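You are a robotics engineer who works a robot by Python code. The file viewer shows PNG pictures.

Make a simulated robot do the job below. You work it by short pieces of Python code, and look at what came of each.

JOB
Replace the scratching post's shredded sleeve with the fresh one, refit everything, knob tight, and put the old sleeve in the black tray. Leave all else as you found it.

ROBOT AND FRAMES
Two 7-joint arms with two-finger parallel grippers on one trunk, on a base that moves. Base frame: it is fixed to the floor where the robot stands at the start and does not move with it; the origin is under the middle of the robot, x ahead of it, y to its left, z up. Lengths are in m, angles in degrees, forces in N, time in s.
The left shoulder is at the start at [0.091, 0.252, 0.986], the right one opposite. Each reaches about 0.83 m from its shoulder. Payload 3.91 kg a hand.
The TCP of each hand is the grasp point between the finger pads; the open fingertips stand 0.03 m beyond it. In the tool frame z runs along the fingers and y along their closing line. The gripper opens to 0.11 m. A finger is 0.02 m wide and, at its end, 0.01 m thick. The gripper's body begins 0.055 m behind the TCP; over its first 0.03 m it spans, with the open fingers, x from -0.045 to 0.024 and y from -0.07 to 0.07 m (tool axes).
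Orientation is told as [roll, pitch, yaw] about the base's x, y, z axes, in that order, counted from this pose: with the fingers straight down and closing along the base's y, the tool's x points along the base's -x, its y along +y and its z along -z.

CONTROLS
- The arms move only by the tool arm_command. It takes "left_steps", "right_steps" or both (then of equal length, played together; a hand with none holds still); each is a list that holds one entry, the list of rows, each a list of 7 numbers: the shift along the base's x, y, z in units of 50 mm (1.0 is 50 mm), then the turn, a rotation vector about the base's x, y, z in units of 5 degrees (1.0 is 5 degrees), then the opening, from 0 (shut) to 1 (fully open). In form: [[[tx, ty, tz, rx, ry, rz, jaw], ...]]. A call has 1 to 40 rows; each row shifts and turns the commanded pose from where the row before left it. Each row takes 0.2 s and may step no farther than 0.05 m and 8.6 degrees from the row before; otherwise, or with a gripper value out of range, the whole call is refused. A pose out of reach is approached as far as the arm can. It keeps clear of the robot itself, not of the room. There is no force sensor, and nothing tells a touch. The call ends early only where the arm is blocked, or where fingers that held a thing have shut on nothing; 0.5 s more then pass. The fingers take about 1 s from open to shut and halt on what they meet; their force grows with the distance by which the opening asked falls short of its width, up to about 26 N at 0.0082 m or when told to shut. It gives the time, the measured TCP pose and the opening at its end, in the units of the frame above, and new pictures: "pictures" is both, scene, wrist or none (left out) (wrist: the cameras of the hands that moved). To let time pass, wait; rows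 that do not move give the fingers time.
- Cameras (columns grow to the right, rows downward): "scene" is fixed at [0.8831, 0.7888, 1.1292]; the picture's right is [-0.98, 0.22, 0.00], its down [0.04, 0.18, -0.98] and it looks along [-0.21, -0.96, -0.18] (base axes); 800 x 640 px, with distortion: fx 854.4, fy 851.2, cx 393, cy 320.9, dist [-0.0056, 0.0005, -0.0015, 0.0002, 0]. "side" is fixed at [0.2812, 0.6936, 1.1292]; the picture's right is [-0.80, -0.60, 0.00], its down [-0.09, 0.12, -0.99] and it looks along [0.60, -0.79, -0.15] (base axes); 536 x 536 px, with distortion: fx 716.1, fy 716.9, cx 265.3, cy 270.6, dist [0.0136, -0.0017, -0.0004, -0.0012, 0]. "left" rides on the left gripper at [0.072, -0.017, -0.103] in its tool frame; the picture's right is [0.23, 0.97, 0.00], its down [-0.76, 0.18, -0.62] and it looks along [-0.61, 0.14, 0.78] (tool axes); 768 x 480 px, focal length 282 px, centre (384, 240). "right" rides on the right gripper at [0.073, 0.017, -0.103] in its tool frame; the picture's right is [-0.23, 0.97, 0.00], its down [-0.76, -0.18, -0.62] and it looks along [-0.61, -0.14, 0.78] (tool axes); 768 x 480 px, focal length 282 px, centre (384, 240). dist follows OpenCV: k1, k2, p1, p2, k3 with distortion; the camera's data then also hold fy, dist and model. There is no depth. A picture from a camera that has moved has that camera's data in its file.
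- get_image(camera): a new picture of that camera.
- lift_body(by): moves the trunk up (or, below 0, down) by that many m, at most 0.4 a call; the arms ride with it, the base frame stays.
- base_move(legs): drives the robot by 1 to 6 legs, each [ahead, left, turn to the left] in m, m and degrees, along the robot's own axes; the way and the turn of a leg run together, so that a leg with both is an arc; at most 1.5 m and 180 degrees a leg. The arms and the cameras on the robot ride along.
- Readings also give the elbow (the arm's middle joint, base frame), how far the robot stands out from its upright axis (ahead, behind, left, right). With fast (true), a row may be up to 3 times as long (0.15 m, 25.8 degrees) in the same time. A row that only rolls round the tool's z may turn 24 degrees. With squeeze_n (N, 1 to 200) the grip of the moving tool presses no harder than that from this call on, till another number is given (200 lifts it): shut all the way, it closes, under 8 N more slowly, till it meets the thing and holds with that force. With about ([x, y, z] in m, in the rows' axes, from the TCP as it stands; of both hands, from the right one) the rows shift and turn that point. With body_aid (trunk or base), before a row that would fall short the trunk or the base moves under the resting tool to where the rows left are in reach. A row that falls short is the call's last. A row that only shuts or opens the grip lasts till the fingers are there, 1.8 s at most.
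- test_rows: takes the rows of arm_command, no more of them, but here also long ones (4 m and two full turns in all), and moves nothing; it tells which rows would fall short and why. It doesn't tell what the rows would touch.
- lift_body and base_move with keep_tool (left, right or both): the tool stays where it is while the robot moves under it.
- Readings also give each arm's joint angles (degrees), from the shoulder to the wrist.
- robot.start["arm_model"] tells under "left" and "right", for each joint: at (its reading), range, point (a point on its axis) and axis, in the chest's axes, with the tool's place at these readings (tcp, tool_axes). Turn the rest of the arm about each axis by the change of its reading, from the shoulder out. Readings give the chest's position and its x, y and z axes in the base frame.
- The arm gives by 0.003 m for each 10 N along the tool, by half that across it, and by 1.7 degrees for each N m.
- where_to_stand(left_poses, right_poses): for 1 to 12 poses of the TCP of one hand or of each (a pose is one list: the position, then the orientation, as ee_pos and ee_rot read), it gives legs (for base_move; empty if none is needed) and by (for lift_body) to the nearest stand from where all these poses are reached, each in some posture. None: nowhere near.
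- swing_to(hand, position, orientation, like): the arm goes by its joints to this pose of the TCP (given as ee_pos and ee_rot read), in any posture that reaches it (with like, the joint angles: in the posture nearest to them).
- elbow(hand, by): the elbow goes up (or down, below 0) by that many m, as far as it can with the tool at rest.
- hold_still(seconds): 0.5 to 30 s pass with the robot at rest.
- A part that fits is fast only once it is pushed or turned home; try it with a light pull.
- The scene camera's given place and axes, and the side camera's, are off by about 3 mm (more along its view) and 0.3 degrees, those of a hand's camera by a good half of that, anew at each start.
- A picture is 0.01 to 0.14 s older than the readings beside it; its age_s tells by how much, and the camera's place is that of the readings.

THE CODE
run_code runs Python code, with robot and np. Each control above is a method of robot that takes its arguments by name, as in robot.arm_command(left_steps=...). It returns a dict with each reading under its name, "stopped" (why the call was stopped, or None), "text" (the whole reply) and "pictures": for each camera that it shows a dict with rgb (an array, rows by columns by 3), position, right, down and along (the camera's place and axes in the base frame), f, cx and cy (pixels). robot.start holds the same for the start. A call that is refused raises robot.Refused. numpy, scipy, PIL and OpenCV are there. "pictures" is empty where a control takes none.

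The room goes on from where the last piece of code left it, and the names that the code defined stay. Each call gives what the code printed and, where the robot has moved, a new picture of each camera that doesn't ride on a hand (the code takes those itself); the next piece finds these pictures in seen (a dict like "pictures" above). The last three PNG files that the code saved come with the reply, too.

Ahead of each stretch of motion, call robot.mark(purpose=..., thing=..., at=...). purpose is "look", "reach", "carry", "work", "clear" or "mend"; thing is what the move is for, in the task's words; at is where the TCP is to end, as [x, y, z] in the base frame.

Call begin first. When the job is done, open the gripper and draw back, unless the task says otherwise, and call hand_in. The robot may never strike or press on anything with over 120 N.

Request:
begin()

```text
The code runs in /workdir/runs/start0.
t: 0.0
left_ee_pos: [0.5146, 0.2115, 1.0522]
left_ee_rot: [0.0, 0.0, 0.0]
left_opening: 0.1102
left_joint angles: [149.6, 37.4, -78.1, 89.5, -70.1, 115.2, -121.4]
left_elbow: [0.3471, 0.4295, 1.1007]
right_ee_pos: [0.5389, -0.3094, 0.9962]
right_ee_rot: [0.0, 0.0, 0.0]
right_opening: 0.11
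right_joint angles: [140.1, 49.0, -74.8, 90.4, 100.0, -115.2, 44.9]
right_elbow: [0.3207, -0.487, 1.0474]
trunk travel left (down, up): [-0.244, 0.27]
robot x, y, heading: [0.0034, 0.0013, 0.2]
stands out: [0.591, 0.322, 0.505, 0.559]
chest position: [0.0752, -0.0001, 0.9982]
chest axes: [[0.8038, 0.0, -0.5949], [0.0, 1.0, 0.0], [0.5949, 0.0, 0.8038]]
at 0 s; pictures: scene, side
```

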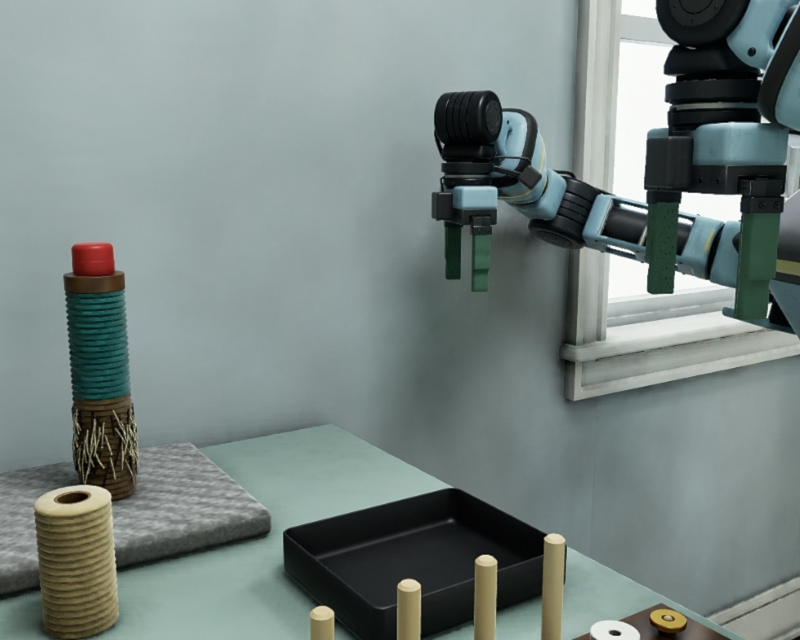

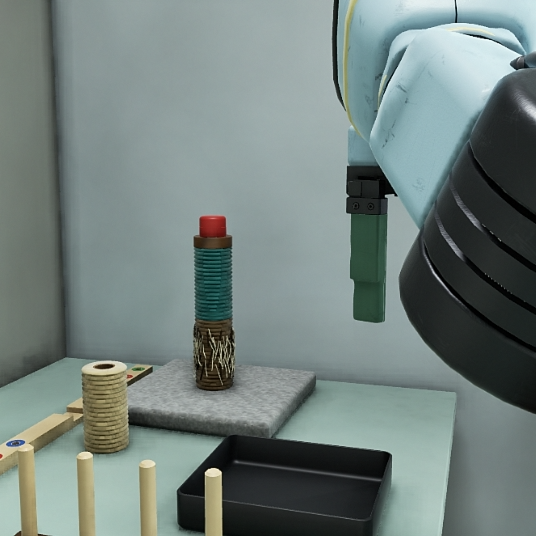

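```python
from PIL import Image
import cv2
print(robot.start.keys())
print(robot.start['text'])
print(robot.start['arm_model'])
P={}
for c in ['scene','side','left','right']:
    r=robot.get_image(camera=c)
    P[c]=r['pictures'][c]
    print(c,{k:v for k,v in P[c].items() if k!='rgb'})
    Image.fromarray(P[c]['rgb']).save(f'{c}0.png')
```

```text
dict_keys(['stopped', 'text', 't', 'left_ee_pos', 'left_ee_rot', 'left_opening', 'left_joint angles', 'left_elbow', 'right_ee_pos', 'right_ee_rot', 'right_opening', 'right_joint angles', 'right_elbow', 'trunk travel left (down, up)', 'robot x, y, heading', 'stands out', 'chest position', 'chest axes', 'pictures', 'arm_model'])
t: 0.0
left_ee_pos: [0.5146, 0.2115, 1.0522]
left_ee_rot: [0.0, 0.0, 0.0]
left_opening: 0.1102
left_joint angles: [149.6, 37.4, -78.1, 89.5, -70.1, 115.2, -121.4]
left_elbow: [0.3471, 0.4295, 1.1007]
right_ee_pos: [0.5389, -0.3094, 0.9962]
right_ee_rot: [0.0, 0.0, 0.0]
right_opening: 0.11
right_joint angles: [140.1, 49.0, -74.8, 90.4, 100.0, -115.2, 44.9]
right_elbow: [0.3207, -0.487, 1.0474]
trunk travel left (down, up): [-0.244, 0.27]
robot x, y, heading: [0.0034, 0.0013, 0.2]
stands out: [0.591, 0.322, 0.505, 0.559]
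chest position: [0.0752, -0.0001, 0.9982]
chest axes: [[0.8038, 0.0, -0.5949], [0.0, 1.0, 0.0], [0.5949, 0.0, 0.8038]]
{'left': {'at': [149.62, 37.37, -78.14, 89.45, -70.11, 115.16, -121.44], 'range': [[-66.0, 170.0], [-23.0, 147.0], [-147.0, 147.0], [2.0, 144.0], [-164.0, 164.0], [-115.0, 115.0], [-172.0, 172.0]], 'point': [[0.02, 0.182, 0.0], [0.02, 0.252, 0.0], [0.0601, 0.3126, 0.0684], [0.1575, 0.4307, 0.2466], [0.182, 0.3732, 0.3283], [0.2085, 0.212, 0.4584], [0.2412, 0.212, 0.4142]], 'axis': [[0.0, -1.0, 0.0], [-0.8626, 0.0, 0.5058], [-0.402, -0.607, -0.6855], [0.9073, -0.1634, -0.3874], [-0.127, 0.7719, -0.623], [0.6855, 0.5222, 0.5073], [-0.5949, 0.0, 0.8038]], 'slides': [False, False, False, False, False, False, False], 'tcp': [0.3215, 0.212, 0.3057], 'tool_axes': [[-0.8038, -0.0008, -0.5949], [-0.0006, 1.0, -0.0005], [0.5949, 0.0, -0.8038]]}, 'right': {'at': [140.14, 48.99, -74.77, 90.44, 99.98, -115.16, 44.89], 'range': [[-66.0, 170.0], [-23.0, 147.0], [-147.0, 147.0], [2.0, 144.0], [-164.0, 164.0], [-115.0, 115.0], [-172.0, 172.0]], 'point': [[0.02, -0.182, 0.0], [0.02, -0.252, 0.0], [0.062, -0.3273, 0.0503], [0.1679, -0.4841, 0.1894], [0.2063, -0.4438, 0.2758], [0.261, -0.3103, 0.4269], [0.2938, -0.3104, 0.3828]], 'axis': [[0.0, -1.0, 0.0], [0.7676, 0.0, -0.6409], [0.4206, -0.7546, 0.5037], [-0.8677, -0.1724, 0.4663], [0.2618, 0.639, 0.7233], [0.5665, -0.7085, 0.4208], [0.5959, -0.0005, -0.8031]], 'slides': [False, False, False, False, False, False, False], 'tcp': [0.3742, -0.3104, 0.2744], 'tool_axes': [[-0.8031, -0.0001, -0.5959], [0.0003, 1.0, -0.0004], [0.5959, -0.0005, -0.8031]]}}
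scene {'position': array([0.8831, 0.7888, 1.1292]), 'right': array([-0.9765,  0.2155,  0.    ]), 'down': array([ 0.0395,  0.1791, -0.983 ]), 'along': array([-0.2118, -0.96  , -0.1834]), 'f': 854.4, 'cx': 393.0, 'cy': 320.9, 'fy': 851.2, 'dist': array([-0.0056,  0.0005, -0.0015,  0.0002,  0.    ]), 'model': 'radial', 'age_s': 0.067}
side {'position': array([0.2812, 0.6936, 1.1292]), 'right': array([-0.7965, -0.6047,  0.    ]), 'down': array([-0.0923,  0.1216, -0.9883]), 'along': array([ 0.5976, -0.7871, -0.1527]), 'f': 716.1, 'cx': 265.3, 'cy': 270.6, 'fy': 716.9, 'dist': array([ 0.0136, -0.0017, -0.0004, -0.0012,  0.    ]), 'model': 'radial', 'age_s': 0.063}
left {'position': array([0.4425, 0.1953, 1.1554]), 'right': array([-0.2291,  0.9734, -0.0019]), 'down': array([0.7606, 0.1802, 0.6238]), 'along': array([ 0.6075,  0.1414, -0.7816]), 'f': 281.9, 'cx': 384.0, 'cy': 240.0, 'age_s': 0.025}
right {'position': array([ 0.4654, -0.292 ,  1.0981]), 'right': array([2.269e-01, 9.740e-01, 3.000e-04]), 'down': array([ 0.7606, -0.1773,  0.6246]), 'along': array([ 0.6083, -0.1415, -0.781 ]), 'f': 281.9, 'cx': 384.0, 'cy': 240.0, 'age_s': 0.041}
at 0 s; pictures: side0.png, left0.png, right0.png
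```

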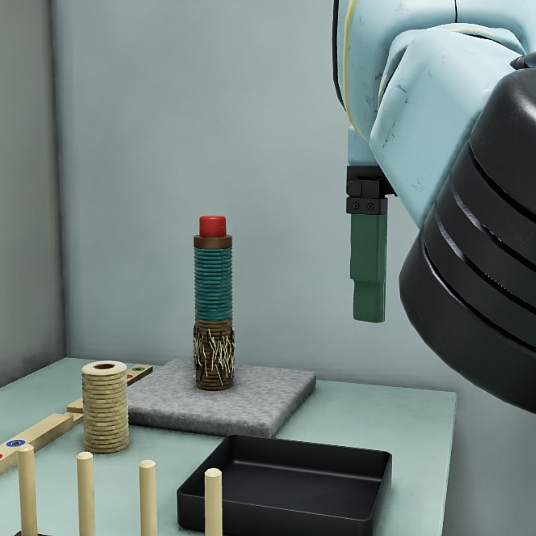

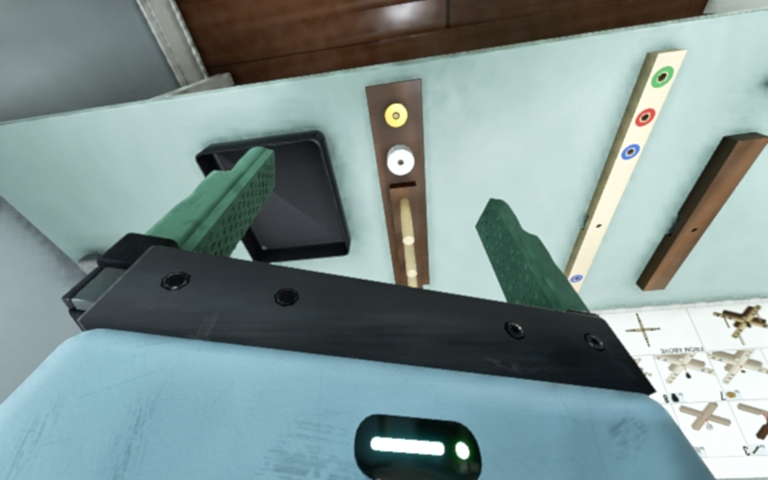

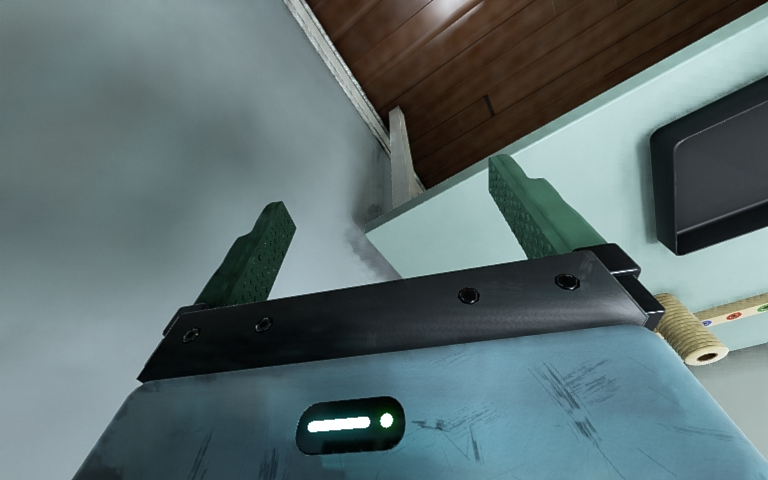

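```python
def Kof(p):
    return np.array([[p['f'],0,p['cx']],[0,p.get('fy',p['f']),p['cy']],[0,0,1]],float)
def ray(p,u,v):
    d=np.array(p.get('dist',np.zeros(5)),float)
    xy=cv2.undistortPoints(np.array([[[u,v]]],float),Kof(p),d)[0,0]
    r=xy[0]*np.array(p['right'])+xy[1]*np.array(p['down'])+np.array(p['along'])
    return np.array(p['position'],float),r/np.linalg.norm(r)
def proj(p,X):
    X=np.atleast_2d(np.array(X,float))
    R=np.array([p['right'],p['down'],p['along']],float)
    Y=(X-np.array(p['position']))@R.T
    d=np.array(p.get('dist',np.zeros(5)),float)
    uv,_=cv2.projectPoints(Y,np.zeros(3),np.zeros(3),Kof(p),d)
    return uv[:,0,:]
def tri(obs):
    A=np.zeros((3,3));b=np.zeros(3);L=[]
    for p,u,v in obs:
        o,r=ray(p,u,v);M=np.eye(3)-np.outer(r,r);A+=M;b+=M@o;L.append((o,M))
    X=np.linalg.solve(A,b)
    return X,[float(np.linalg.norm(M@(X-o))) for o,M in L]
def onz(p,u,v,z):
    o,r=ray(p,u,v);return o+r*(z-o[2])/r[2]
def crop(p,x0,y0,x1,y1,s,name,grid=0):
    im=Image.fromarray(p['rgb'] if isinstance(p,dict) else p).crop((x0,y0,x1,y1)).resize((int((x1-x0)*s),int((y1-y0)*s)),Image.BICUBIC)
    if grid:
        from PIL import ImageDraw
        d=ImageDraw.Draw(im)
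        for x in range((x0//grid+1)*grid,x1,grid):
            X=(x-x0+.5)*s; d.line([(X,0),(X,8)],fill=(255,255,0)); d.text((X+2,8),str(x),fill=(255,255,0))
        for y in range((y0//grid+1)*grid,y1,grid):
            Y=(y-y0+.5)*s; d.line([(0,Y),(8,Y)],fill=(255,255,0)); d.text((10,Y-5),str(y),fill=(255,255,0))
        for x in range((x0//grid+1)*grid,x1,grid):
            for y in range((y0//grid+1)*grid,y1,grid):
                X=(x-x0+.5)*s;Y=(y-y0+.5)*s; d.rectangle([X-1,Y-1,X,Y],fill=(255,0,255))
    im.save(name)
np.set_printoptions(precision=4,suppress=True,linewidth=150)
crop(P['scene'],20,220,200,400,6,'a.png',20)
crop(P['scene'],0,380,240,640,4.5,'b.png',20)
crop(P['side'],60,200,330,470,4,'c.png',20)
```

```text
at 0 s; pictures: a.png, b.png, c.png
```

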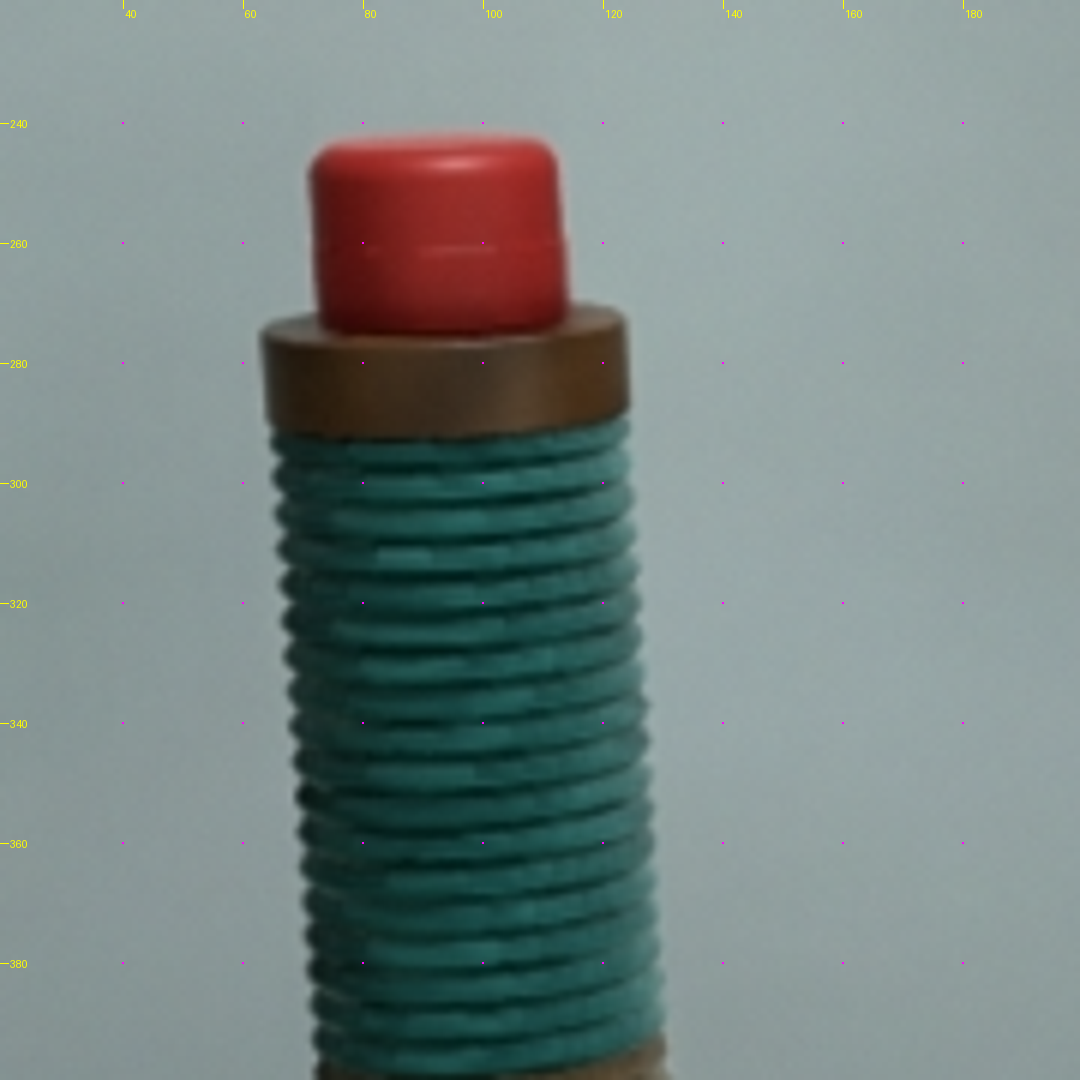

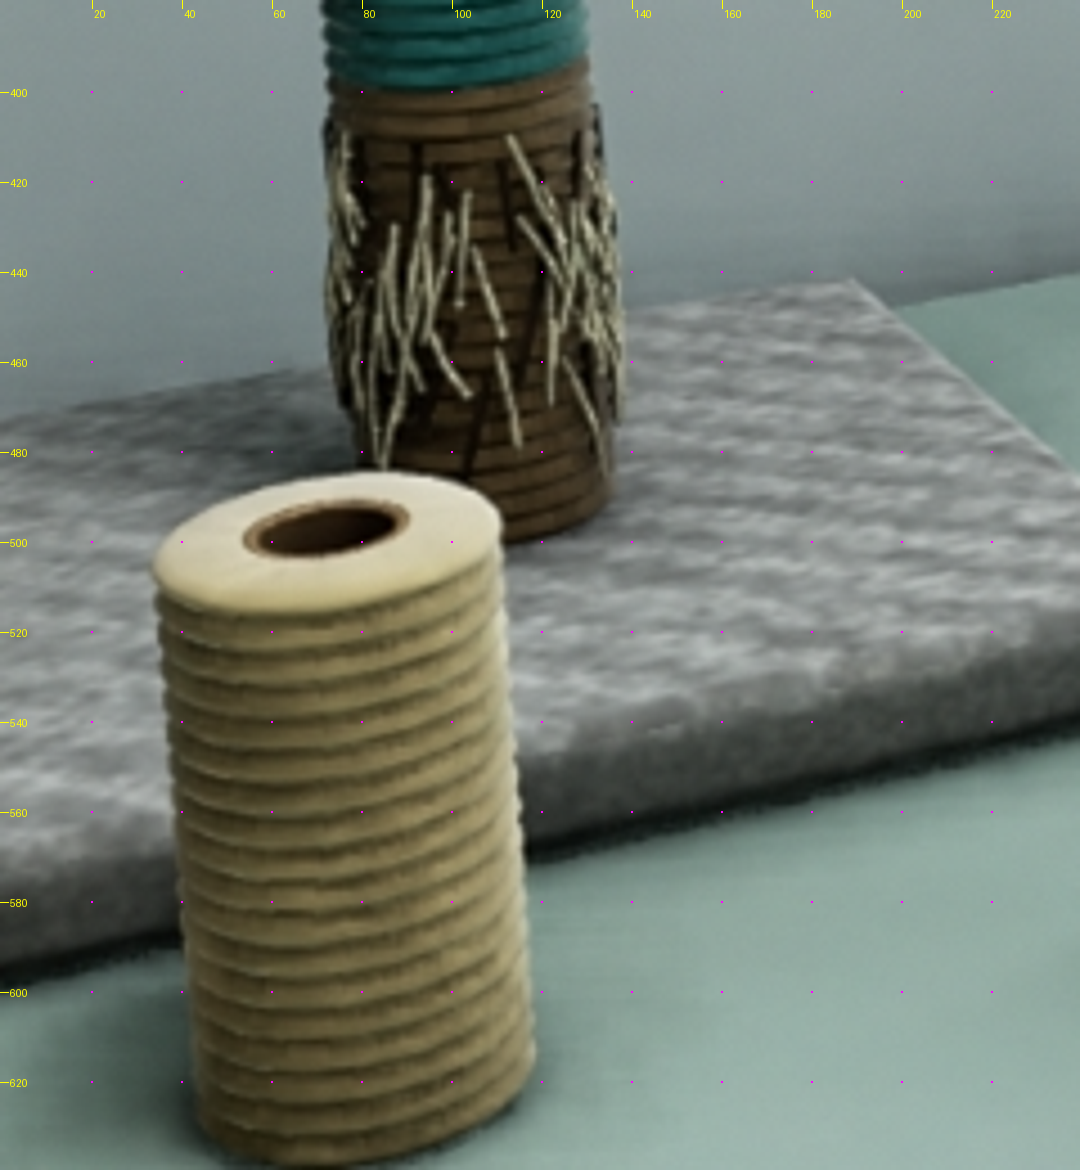

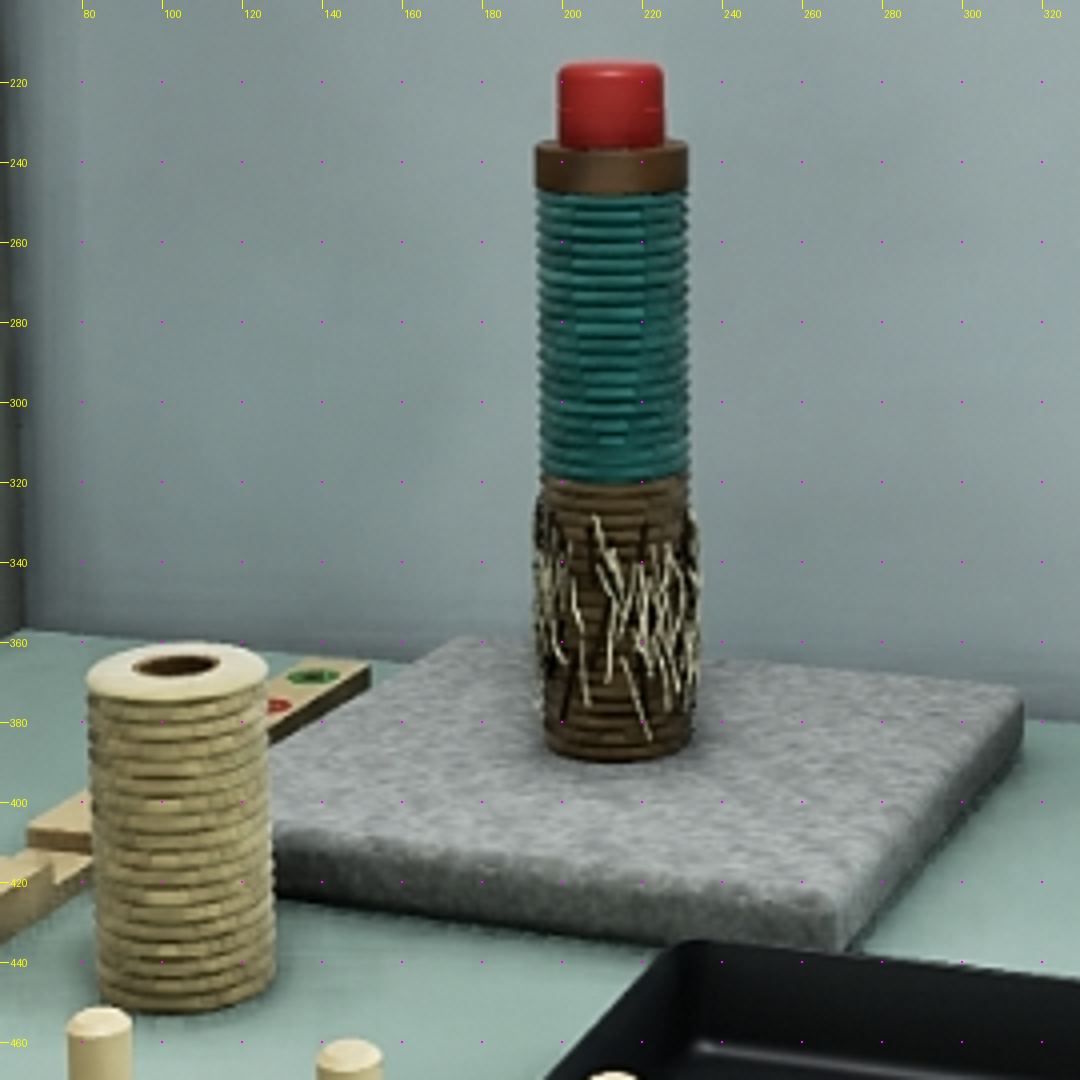

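```python
S,D=P['scene'],P['side']
def T(n,a,b):
    X,e=tri([(S,*a),(D,*b)]);print(n,X,np.round(e,4));return X
T('knob top',(91.5,243.3),(212,215.5))
T('cap top',(93.3,273.3),(212.3,235.3))
T('cap bot',(94.3,288.5),(212.4,246))
T('teal bot',(101,394),(213.2,317.5))
T('old bot',(107,489),(214.2,384.5))
T('fresh top',(72,497),(103.6,365.7))
T('fresh bot',(80.5,620),(105.8,445))
T('base far-right corner top',(189,442),(315,372))
T('base near-right corner top',(270,513),(270,424))
T('base near-right corner bot',(270,531),(270,438))
T('table corner',(331,424),(456,392))
T('tray c1 top',(452,489),(392,452))
T('tray c2 top',(284,531),(229,435))
T('peg1',(554,536),(213,470))
T('peg2',(486,557),(148,461))
T('peg3',(409,581),(85,454))
T('peg4',(322,608),(26,447))
```

```text
knob top [ 0.994  -0.1133  1.0477] [0.001 0.001]
cap top [ 0.9942 -0.1136  1.0176] [0.0006 0.0006]
cap bot [ 0.9942 -0.1136  1.0017] [0.0009 0.0009]
teal bot [ 0.9945 -0.114   0.891 ] [0.0005 0.0005]
old bot [ 0.9951 -0.1154  0.7849] [0.0013 0.0013]
fresh top [0.9954 0.1011 0.8641] [0.0003 0.0003]
fresh bot [0.996  0.1014 0.7559] [0.0001 0.0001]
base far-right corner top [ 0.9125 -0.2748  0.7803] [0. 0.]
base near-right corner top [ 0.8292 -0.038   0.7787] [0.0021 0.0021]
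base near-right corner bot [ 0.8297 -0.0387  0.7588] [0.0021 0.0021]
table corner [ 0.7145 -0.3929  0.7544] [0. 0.]
tray c1 top [ 0.6411 -0.023   0.7935] [0.0013 0.0013]
tray c2 top [0.8228 0.0536 0.7965] [0.0003 0.0003]
peg1 [0.6553 0.2727 0.8747] [0.0007 0.0007]
peg2 [0.7114 0.2927 0.8747] [0.0008 0.0008]
peg3 [0.7682 0.3136 0.8741] [0.0003 0.0003]
peg4 [0.825  0.3338 0.8734] [0. 0.]
at 0 s; pictures: none, as the robot has not moved
```

```python
from PIL import ImageDraw
def topmap(p,z,name=None,x0=0.2,x1=1.5,y0=-0.6,y1=1.0,s=600):
    W=int((y1-y0)*s);H=int((x1-x0)*s)
    ys=y1-(np.arange(W)+.5)/s; xs=x1-(np.arange(H)+.5)/s
    Y,X=np.meshgrid(ys,xs)
    pts=np.stack([X.ravel(),Y.ravel(),np.full(X.size,z)],1)
    R=np.array([p['right'],p['down'],p['along']],float)
    C=(pts-np.array(p['position']))@R.T
    u=C[:,0]/C[:,2]*p['f']+p['cx']; v=C[:,1]/C[:,2]*p.get('fy',p['f'])+p['cy']
    u[C[:,2]<0.02]=-10
    im=cv2.remap(p['rgb'],u.reshape(H,W).astype(np.float32),v.reshape(H,W).astype(np.float32),cv2.INTER_LINEAR)
    im=Image.fromarray(im);d=ImageDraw.Draw(im)
    for x in np.arange(np.ceil(x0*10)/10,x1,0.1):
        d.line([(0,(x1-x)*s),(W,(x1-x)*s)],fill=(255,255,0),width=1);d.text((2,(x1-x)*s),f'x{x:.1f}',fill=(255,0,0))
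    for y in np.arange(np.ceil(y0*10)/10,y1,0.1):
        d.line([((y1-y)*s,0),((y1-y)*s,H)],fill=(255,255,0),width=1);d.text(((y1-y)*s,2),f'y{y:.1f}',fill=(255,0,0))
    if name: im.save(name)
    return im
topmap(P['left'],0.755,'a.png');topmap(P['right'],0.755,'b.png');topmap(P['side'],0.755,'c.png')
```

```text
at 0 s; pictures: a.png, b.png, c.png
```

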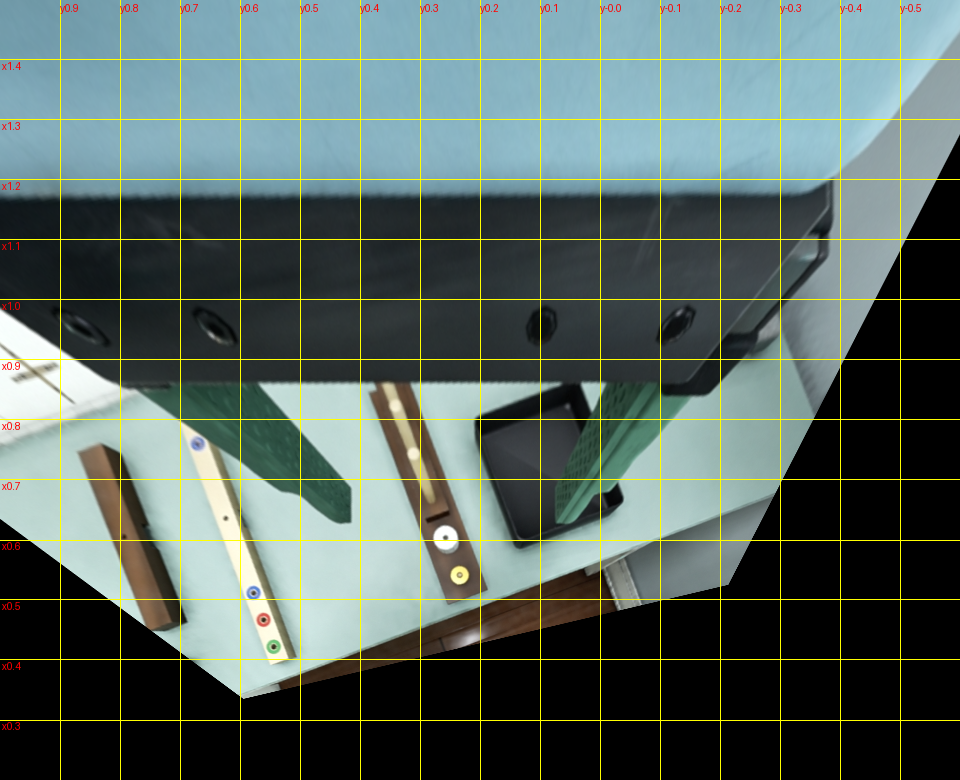

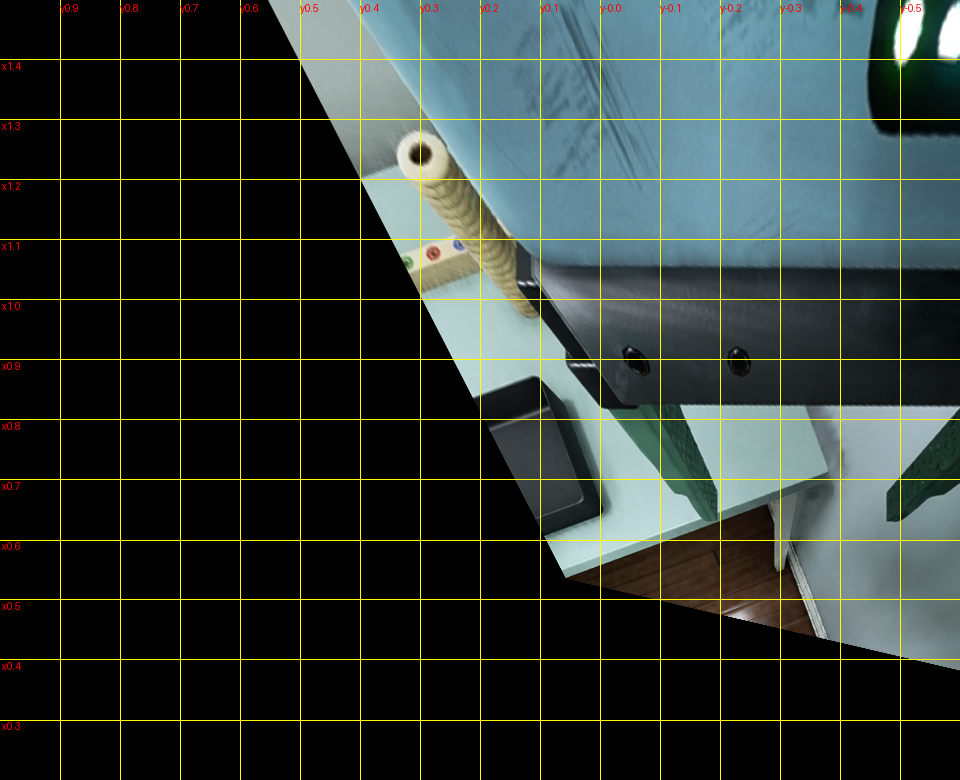

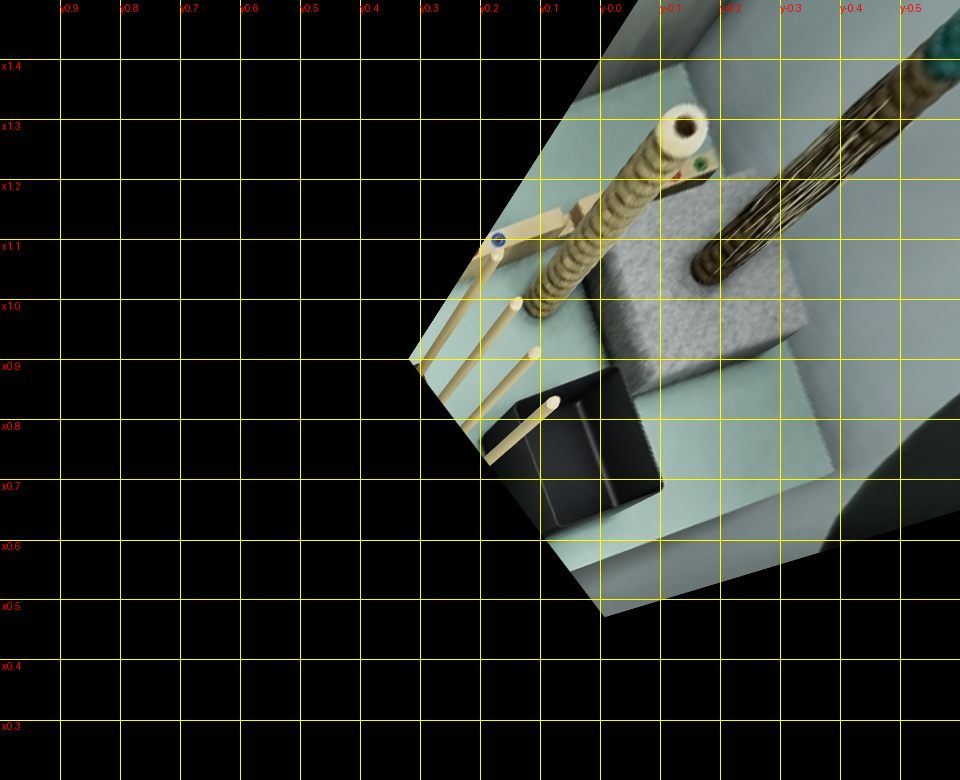

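```python
from scipy.spatial.transform import Rotation as Rot
Rr=P['right'];Lc=P['left']
e=[onz(Lc,*q,0.755) for q in [(235,85),(450,50),(700,14),(10,123)]]+[onz(Rr,*q,0.755) for q in [(366,233),(766,18)]]
print(np.array(e))
th=np.radians(20);U=np.array([np.cos(th),np.sin(th),0]);V=np.array([-np.sin(th),np.cos(th),0])
ab=lambda X:np.array([np.dot(X,U),np.dot(X,V),X[2]])
xy=lambda a,b,z:a*U+b*V+np.array([0,0,z])
print([ab(x) for x in e])
print('floor/baseboard',[ab(onz(Rr,*q,0)) for q in [(305,0),(388,128),(425,188)]])
print('leg',[ab(onz(Rr,*q,0)) for q in [(390,110),(402,107)]], ab(onz(Lc,230,75,0)), ab(onz(Lc,705,10,0)))
print('back corner',ab(onz(D,66,357,0.755)))
def onb(p,u,v,b):
    o,r=ray(p,u,v);return o+r*(b-o@V)/(r@V)
for q in [(568,400),(562,350),(580,360),(575,200),(610,300)]:
    print('window',ab(onb(S,*q,-0.66)),ab(onb(S,*q,-0.62)))
crop(S,400,0,800,460,2.5,'a.png',20)
crop(Rr,250,0,550,300,3,'b.png',20)
for kw in [dict(right_poses=[[0.994,-0.114,1.04,0,0,0],[0.994,-0.114,1.1,0,0,0]]),dict(left_poses=[[0.994,-0.114,1.04,0,0,0],[0.994,-0.114,1.1,0,0,0]]),
  dict(right_poses=[[0.994,-0.114,1.04,0,0,0],[0.994,-0.114,1.1,0,0,0]],left_poses=[[0.994,-0.114,0.85,0,80,150],[0.994,-0.114,1.15,0,80,150]])]:
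    try: print(robot.where_to_stand(**kw))
    except Exception as ex: print(ex)
```

```text
[[ 0.5531  0.027   0.755 ]
 [ 0.4562  0.2778  0.755 ]
 [ 0.3617  0.5346  0.755 ]
 [ 0.6723 -0.2772  0.755 ]
 [ 0.713  -0.3778  0.755 ]
 [ 0.5508  0.0634  0.755 ]]
[array([ 0.529 , -0.1638,  0.755 ]), array([0.5237, 0.105 , 0.755 ]), array([0.5227, 0.3787, 0.755 ]), array([ 0.537 , -0.4904,  0.755 ]), array([ 0.5408, -0.5989,  0.755 ]), array([ 0.5393, -0.1288,  0.755 ])]
floor/baseboard [array([ 0.1813, -0.6113,  0.    ]), array([ 0.6267, -0.6038,  0.    ]), array([ 0.9281, -0.6057,  0.    ])]
leg [array([ 0.577 , -0.5634,  0.    ]), array([ 0.5922, -0.5216,  0.    ])] [ 0.584  -0.5369  0.    ] [0.5896 1.0421 0.    ]
back corner [ 1.2622 -0.6076  0.755 ]
window [ 0.0226 -0.66    0.7008] [ 0.0618 -0.62    0.7164]
window [ 0.0422 -0.66    0.797 ] [ 0.0807 -0.62    0.8091]
window [-0.0035 -0.66    0.7728] [ 0.0367 -0.62    0.7857]
window [ 0.0248 -0.66    1.0638] [ 0.0639 -0.62    1.0661]
window [-0.0736 -0.66    0.878 ] [-0.0309 -0.62    0.8871]
{'stopped': None, 'text': 'legs: [[0.45, 0.075, 0.0]]\nby: 0.1', 'legs': [[0.45, 0.075, 0.0]], 'by': 0.1, 'pictures': {}}
{'stopped': None, 'text': 'legs: [[0.45, -0.15, 0.0], [0.0, 0.0, -15.0]]\nby: 0.1', 'legs': [[0.45, -0.15, 0.0], [0.0, 0.0, -15.0]], 'by': 0.1, 'pictures': {}}
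{'stopped': None, 'text': 'legs: [[0.45, 0.075, 0.0]]\nby: 0.1', 'legs': [[0.45, 0.075, 0.0]], 'by': 0.1, 'pictures': {}}
at 0 s; pictures: scene, side, a.png, b.png
```

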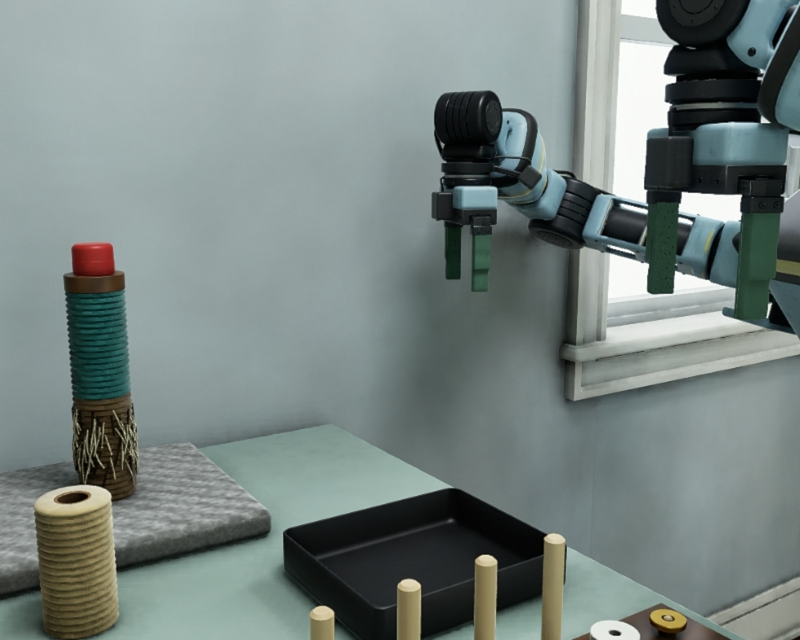

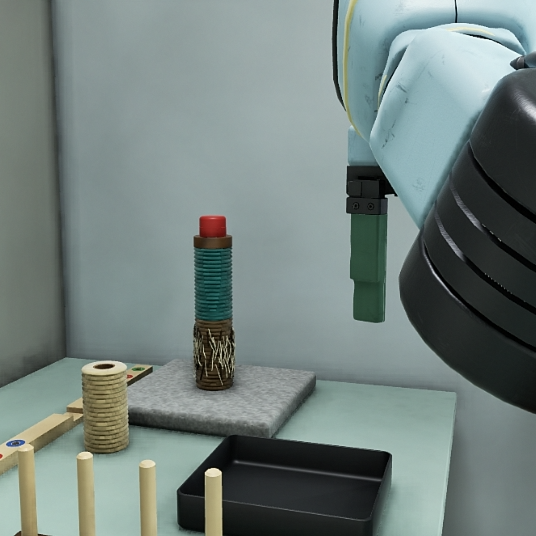

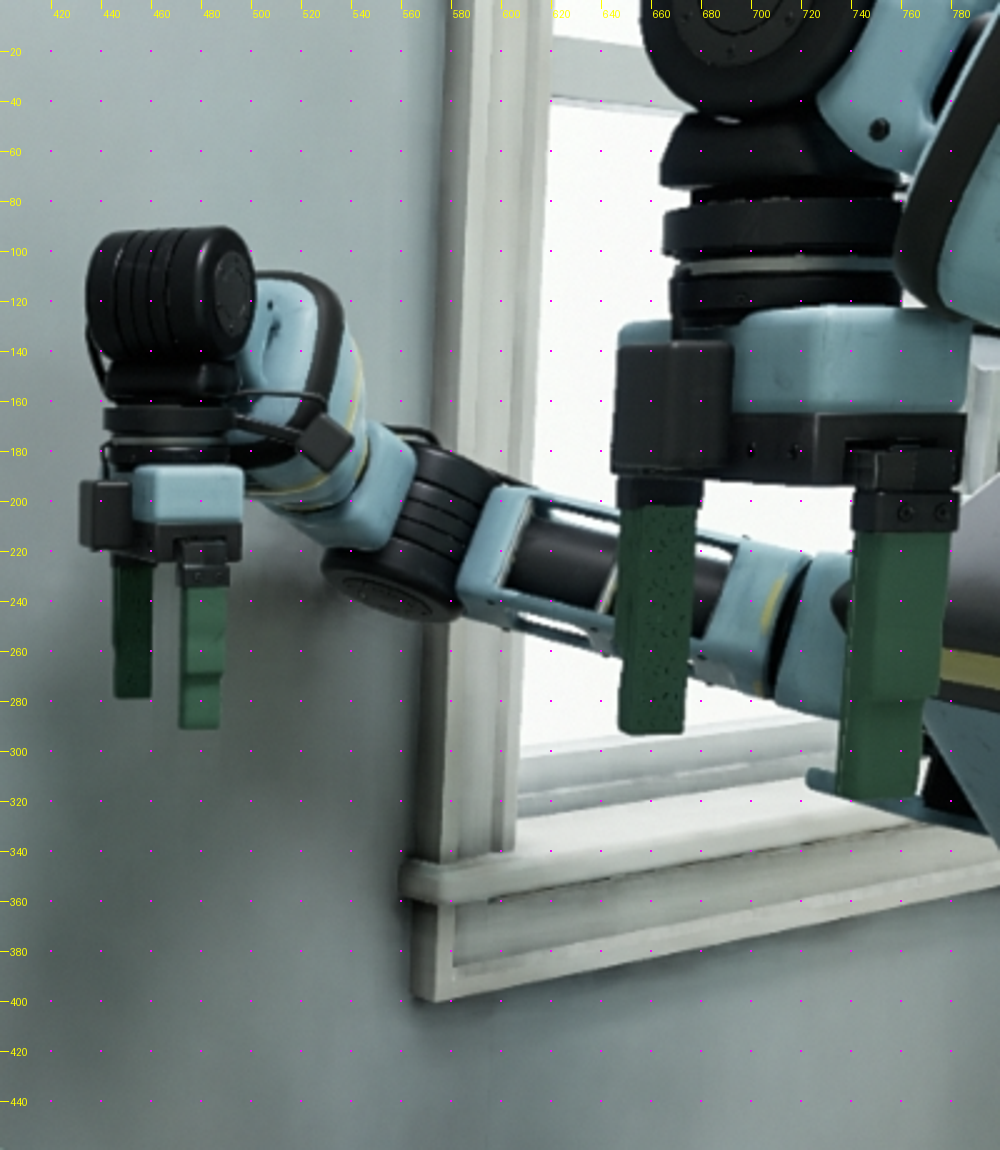

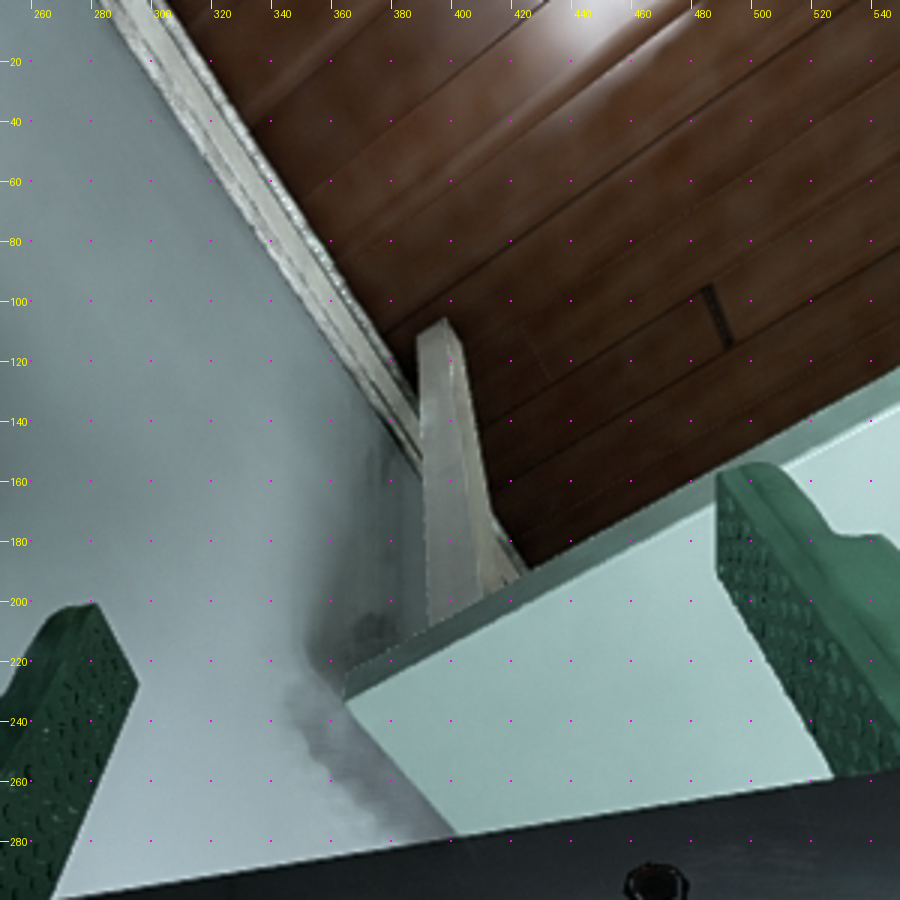

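```python
AM=robot.start['arm_model']
R0=np.diag([-1.,1,-1])
def Rof(rpy): return Rot.from_euler('xyz',rpy,degrees=True).as_matrix()@R0
def rpy(R): return Rot.from_matrix(R@R0.T).as_euler('xyz',degrees=True)
def fk(h,q,chest):
    m=AM[h];R=np.eye(3);t=np.zeros(3);pts=[];axs=[]
    for i in range(7):
        p=np.array(m['point'][i]);a=np.array(m['axis'][i]);a=a/np.linalg.norm(a)
        pts.append(R@p+t);axs.append(R@a)
        Ri=Rot.from_rotvec(a*np.radians(q[i]-m['at'][i])).as_matrix()
        t=R@(p-Ri@p)+t;R=R@Ri
    cp,cR=chest
    return cR@(R@np.array(m['tcp'])+t)+cp, cR@R@np.array(m['tool_axes']).T, np.array(pts)@cR.T+cp, np.array(axs)@cR.T
def chest_of(r): return np.array(r['chest position']),np.array(r['chest axes']).T
st=robot.start
for h in ['left','right']:
    p,R,pts,axs=fk(h,st[h+'_joint angles'],chest_of(st));print(p,rpy(R));print(pts)
for a,b in [(0.9,-0.2),(1.0,-0.2),(1.1,-0.2),(1.2,-0.2),(1.3,-0.2),(1.0,0.3),(1.1,0.3),(1.2,0.3)]:
    r=robot.where_to_stand(right_poses=[[*xy(a,b,1.0),0,0,0]])
    print(a,b,r['text'].replace('\n',' '), ab(np.array([*r['legs'][0][:2],0])) if r.get('legs') else None)
```

```text
[0.5152 0.2121 1.0527] [0.0121 0.0161 0.0536]
[[0.0913 0.1819 0.9863]
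 [0.0913 0.2519 0.9863]
 [0.1642 0.3125 1.0174]
 [0.3484 0.4308 1.1026]
 [0.4167 0.3732 1.1537]
 [0.5153 0.212  1.2426]
 [0.5153 0.212  1.1876]]
[ 0.5392 -0.3108  0.9957] [-0.0441  0.0407 -0.0487]
[[ 0.0913 -0.1821  0.9863]
 [ 0.0913 -0.2521  0.9863]
 [ 0.155  -0.3274  1.0017]
 [ 0.3228 -0.4842  1.0504]
 [ 0.4052 -0.444   1.0969]
 [ 0.5393 -0.3106  1.1856]
 [ 0.5393 -0.3107  1.1307]]
0.9 -0.2 legs: [[0.375, 0.075, 0.0], [0.0, 0.0, 15.0]] by: 0.0 [ 0.378  -0.0578  0.    ]
1.0 -0.2 legs: [[0.375, 0.15, 0.0], [0.0, 0.0, 30.0]] by: 0.0 [0.4037 0.0127 0.    ]
1.1 -0.2 legs: [[0.45, 0.225, 0.0], [0.0, 0.0, 30.0]] by: 0.2 [0.4998 0.0575 0.    ]
1.2 -0.2 legs: [[0.45, 0.075, 0.0], [0.0, 0.0, 60.0]] by: 0.2 [ 0.4485 -0.0834  0.    ]
1.3 -0.2 legs: None by: None None
1.0 0.3 legs: [[0.3, 0.45, 0.0], [0.0, 0.0, 30.0]] by: 0.1 [0.4358 0.3203 0.    ]
1.1 0.3 legs: [[0.3, 0.6, 0.0], [0.0, 0.0, 30.0]] by: 0.1 [0.4871 0.4612 0.    ]
1.2 0.3 legs: [[0.3, 0.45, 0.0], [0.0, 0.0, 60.0]] by: 0.2 [0.4358 0.3203 0.    ]
at 0 s; pictures: scene, side
```

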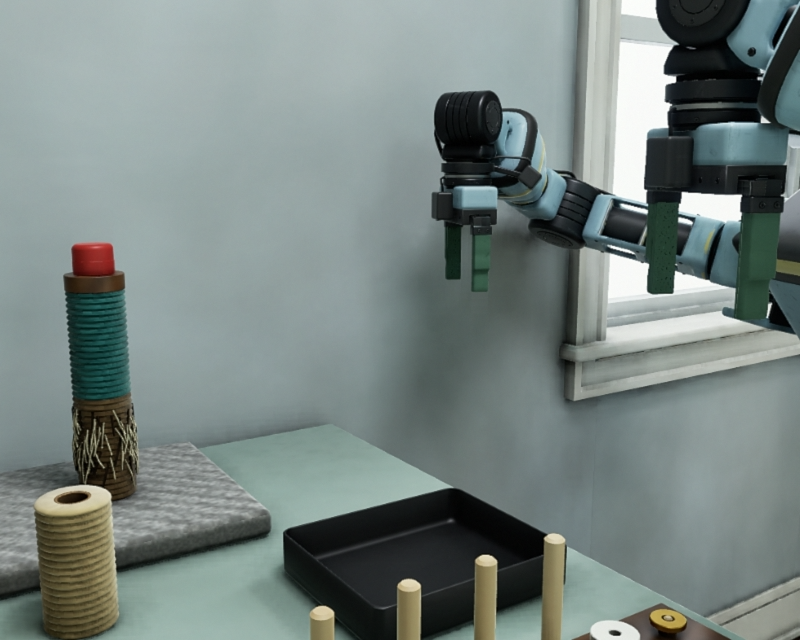

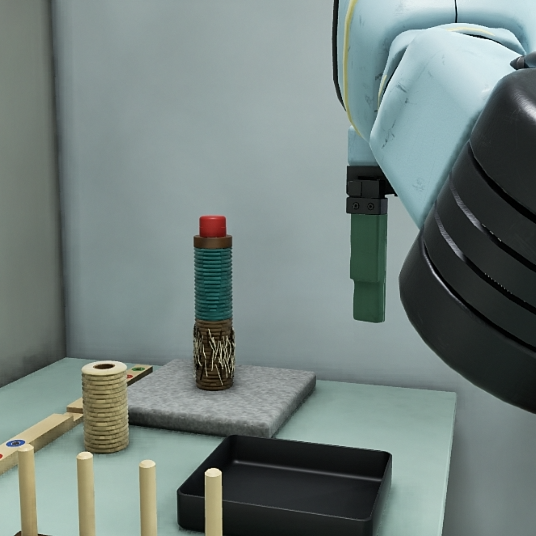

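```python
robot.mark(purpose='reach',thing='knob',at=[0.994,-0.114,1.04])
r=robot.base_move(legs=[[0,0,19.8]]);print(r['text'])
if r['stopped'] is None:
    r=robot.lift_body(by=0.18);print(r['text'])
```

```text
t: 1.6
left_ee_pos: [0.4136, 0.3726, 1.0519]
left_ee_rot: [-0.1, 0.0, 19.8]
left_opening: 0.1102
left_joint angles: [149.6, 37.4, -78.1, 89.5, -70.1, 115.1, -121.4]
left_elbow: [0.1826, 0.5232, 1.0998]
right_ee_pos: [0.612, -0.1113, 0.995]
right_ee_rot: [0.0, -0.2, 19.7]
right_opening: 0.11
right_joint angles: [140.2, 49.0, -74.8, 90.4, 100.0, -115.2, 44.9]
right_elbow: [0.4669, -0.3488, 1.0513]
trunk travel left (down, up): [-0.244, 0.27]
robot x, y, heading: [-0.0025, 0.0005, 19.7]
stands out: [0.591, 0.322, 0.504, 0.559]
chest position: [0.0704, 0.0247, 0.997]
chest axes: [[0.7565, 0.2717, -0.5949], [-0.3378, 0.9412, 0.0003], [0.56, 0.2008, 0.8038]]
t: 4.3
left_ee_pos: [0.4141, 0.3724, 1.2302]
left_ee_rot: [0.0, 0.1, 19.8]
left_opening: 0.1102
left_joint angles: [137.1, 33.7, -79.8, 80.5, -73.2, 115.1, -127.6]
left_elbow: [0.1683, 0.4992, 1.2844]
right_ee_pos: [0.6127, -0.1101, 1.1729]
right_ee_rot: [-0.1, -0.2, 19.9]
right_opening: 0.11
right_joint angles: [127.8, 44.5, -75.8, 81.4, 96.6, -114.7, 39.6]
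right_elbow: [0.4445, -0.3336, 1.2314]
trunk travel left (down, up): [-0.424, 0.09]
robot x, y, heading: [-0.0024, 0.0005, 19.8]
stands out: [0.591, 0.28, 0.486, 0.538]
chest position: [0.0369, 0.0137, 1.172]
chest axes: [[0.8588, 0.3087, -0.4088], [-0.3383, 0.9411, 0.0], [0.3848, 0.1383, 0.9126]]
at 4 s; pictures: scene, side
```

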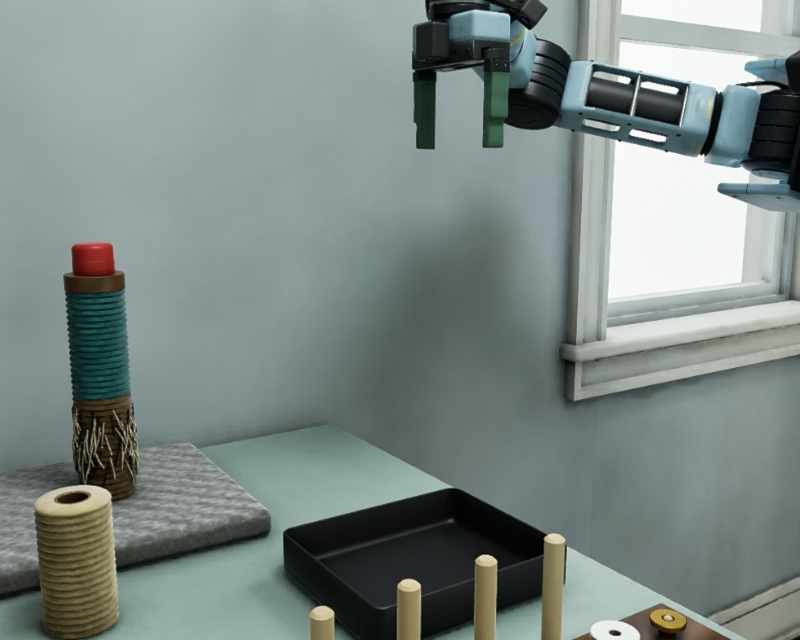

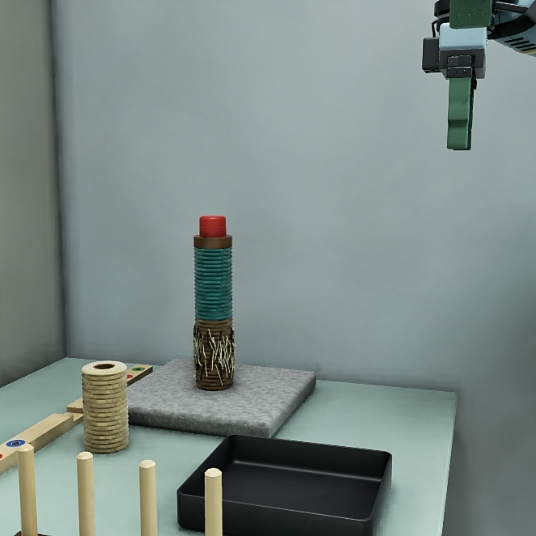

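```python
from scipy.optimize import least_squares
last=r
def ik(h,p,R,chest,q0,w=0.002):
    lo,hi=np.array(AM[h]['range']).T
    q0=np.clip(q0,lo+.01,hi-.01)
    def f(q):
        P_,R_,_,_=fk(h,q,chest)
        return np.r_[(P_-p)*10,Rot.from_matrix(R_@R.T).as_rotvec()*2,w*np.radians(q-q0)]
    s=least_squares(f,q0,bounds=(lo,hi));return s.x,np.linalg.norm(s.fun[:6])
def track(h,poses,chest,q0,n=6):
    q=np.array(q0,float);p0,Ra,_,_=fk(h,q,chest)
    for name,p,R in poses:
        rv=Rot.from_matrix(R@Ra.T).as_rotvec();mb=9
        for k in range(1,n+1):
            q,e=ik(h,p0+(p-p0)*k/n,Rot.from_rotvec(rv*k/n).as_matrix()@Ra,chest,q)
            pts=fk(h,q,chest)[2];mb=min(mb,ab(pts[3])[1])
        print(f'{name:10s}',np.round(q),round(e,3),'elbow',np.round(ab(pts[3]),3),'minb',round(mb,3))
        p0,Ra=p,R
cp,cR=chest_of(last)
for a0,b0 in [(0.345,0.02)]:
    ch=(cp+xy(a0,b0,0),cR)
    track('right',[('knob',xy(.895,-.447,1.045),Rof([0,0,20])),('knobdown',xy(.87,-.12,.785),Rof([0,0,20])),('teal up',xy(.895,-.447,1.16),Rof([0,0,20])),
     ('old',xy(.895,-.447,.86),Rof([0,-62,10])),('old up',xy(.895,-.447,1.15),Rof([0,-62,10])),('tray',xy(.71,-.15,.84),Rof([0,-62,50])),('fresh',xy(.97,-.245,.84),Rof([0,-62,10]))],ch,last['right_joint angles'])
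for c in ['left','right']:
    P[c+'1']=robot.get_image(camera=c)['pictures'][c];Image.fromarray(P[c+'1']['rgb']).save(c+'.png')
```

```text
knob       [ 116.   59.  -80.   76.   88. -101.   16.] 0.0 elbow [ 0.597 -0.502  1.176] minb -0.502
knobdown   [ 93.  27. -91.  84.  72. -78.  58.] 0.0 elbow [ 0.689 -0.359  1.05 ] minb -0.499
teal up    [ 128.   53.  -77.   66.   88. -115.   13.] 0.0 elbow [ 0.616 -0.481  1.222] minb -0.489
old        [ 75.  75. -83. 106.  -7. -39.  99.] 0.0 elbow [ 0.49  -0.547  1.095] minb -0.553
old up     [104.  84. -66. 117.  50. -59.  52.] 0.0 elbow [ 0.466 -0.56   1.165] minb -0.561
tray       [ 64.  64. -95. 138. -29. -50.  86.] 0.0 elbow [ 0.507 -0.52   1.031] minb -0.564
fresh      [ 78.  44. -82.  98.  -3. -62.  91.] 0.0 elbow [ 0.613 -0.443  1.014] minb -0.513
at 4 s; pictures: left.png, right.png
```

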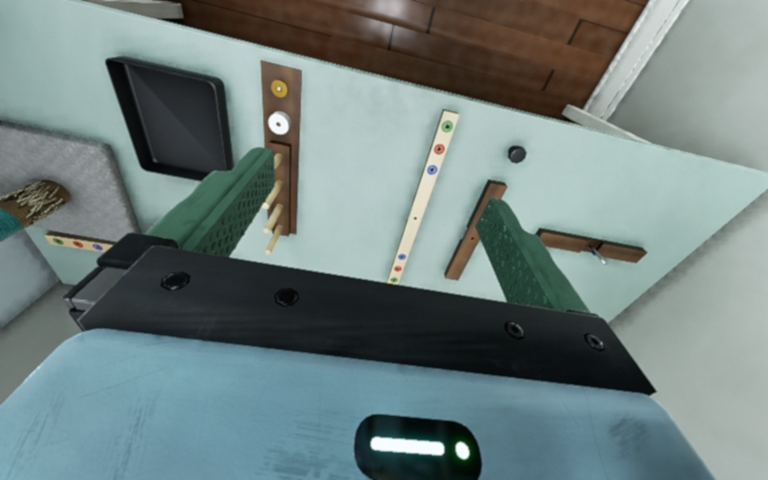

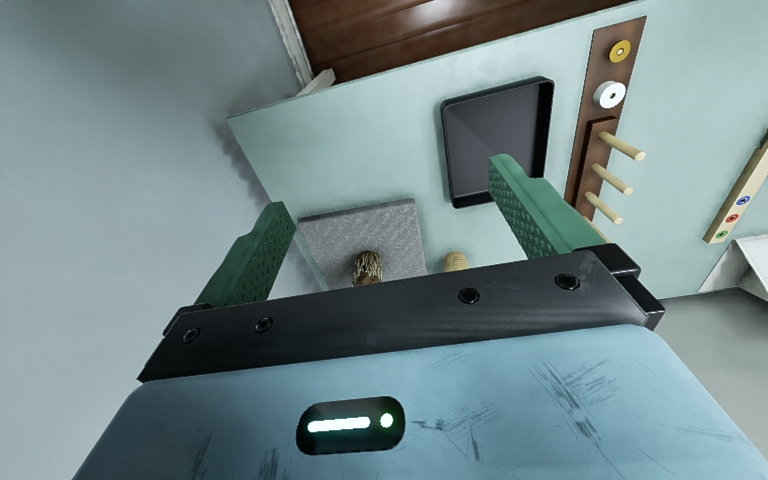

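```python
r=robot.base_move(legs=[[0.34,0.07,0]]);print(r['text']);last=r
for c in ['left','right']:
    P[c+'2']=robot.get_image(camera=c)['pictures'][c];Image.fromarray(P[c+'2']['rgb']).save(c+'.png')
```

```text
t: 7.0
left_ee_pos: [0.7109, 0.5551, 1.2313]
left_ee_rot: [-0.1, 0.1, 19.5]
left_opening: 0.1102
left_joint angles: [137.2, 33.6, -79.8, 80.5, -73.2, 115.2, -127.6]
left_elbow: [0.4655, 0.6784, 1.2834]
right_ee_pos: [0.9087, 0.0703, 1.1764]
right_ee_rot: [-0.2, 0.0, 19.7]
right_opening: 0.11
right_joint angles: [128.0, 44.3, -75.8, 81.0, 96.7, -115.0, 39.4]
right_elbow: [0.7394, -0.1544, 1.2332]
trunk travel left (down, up): [-0.425, 0.09]
robot x, y, heading: [0.2975, 0.1852, 19.5]
stands out: [0.592, 0.28, 0.486, 0.537]
chest position: [0.3328, 0.1958, 1.1709]
chest axes: [[0.8597, 0.3056, -0.4093], [-0.335, 0.9422, -0.0002], [0.3856, 0.1373, 0.9124]]
at 7 s; pictures: scene, side, left.png, right.png
```

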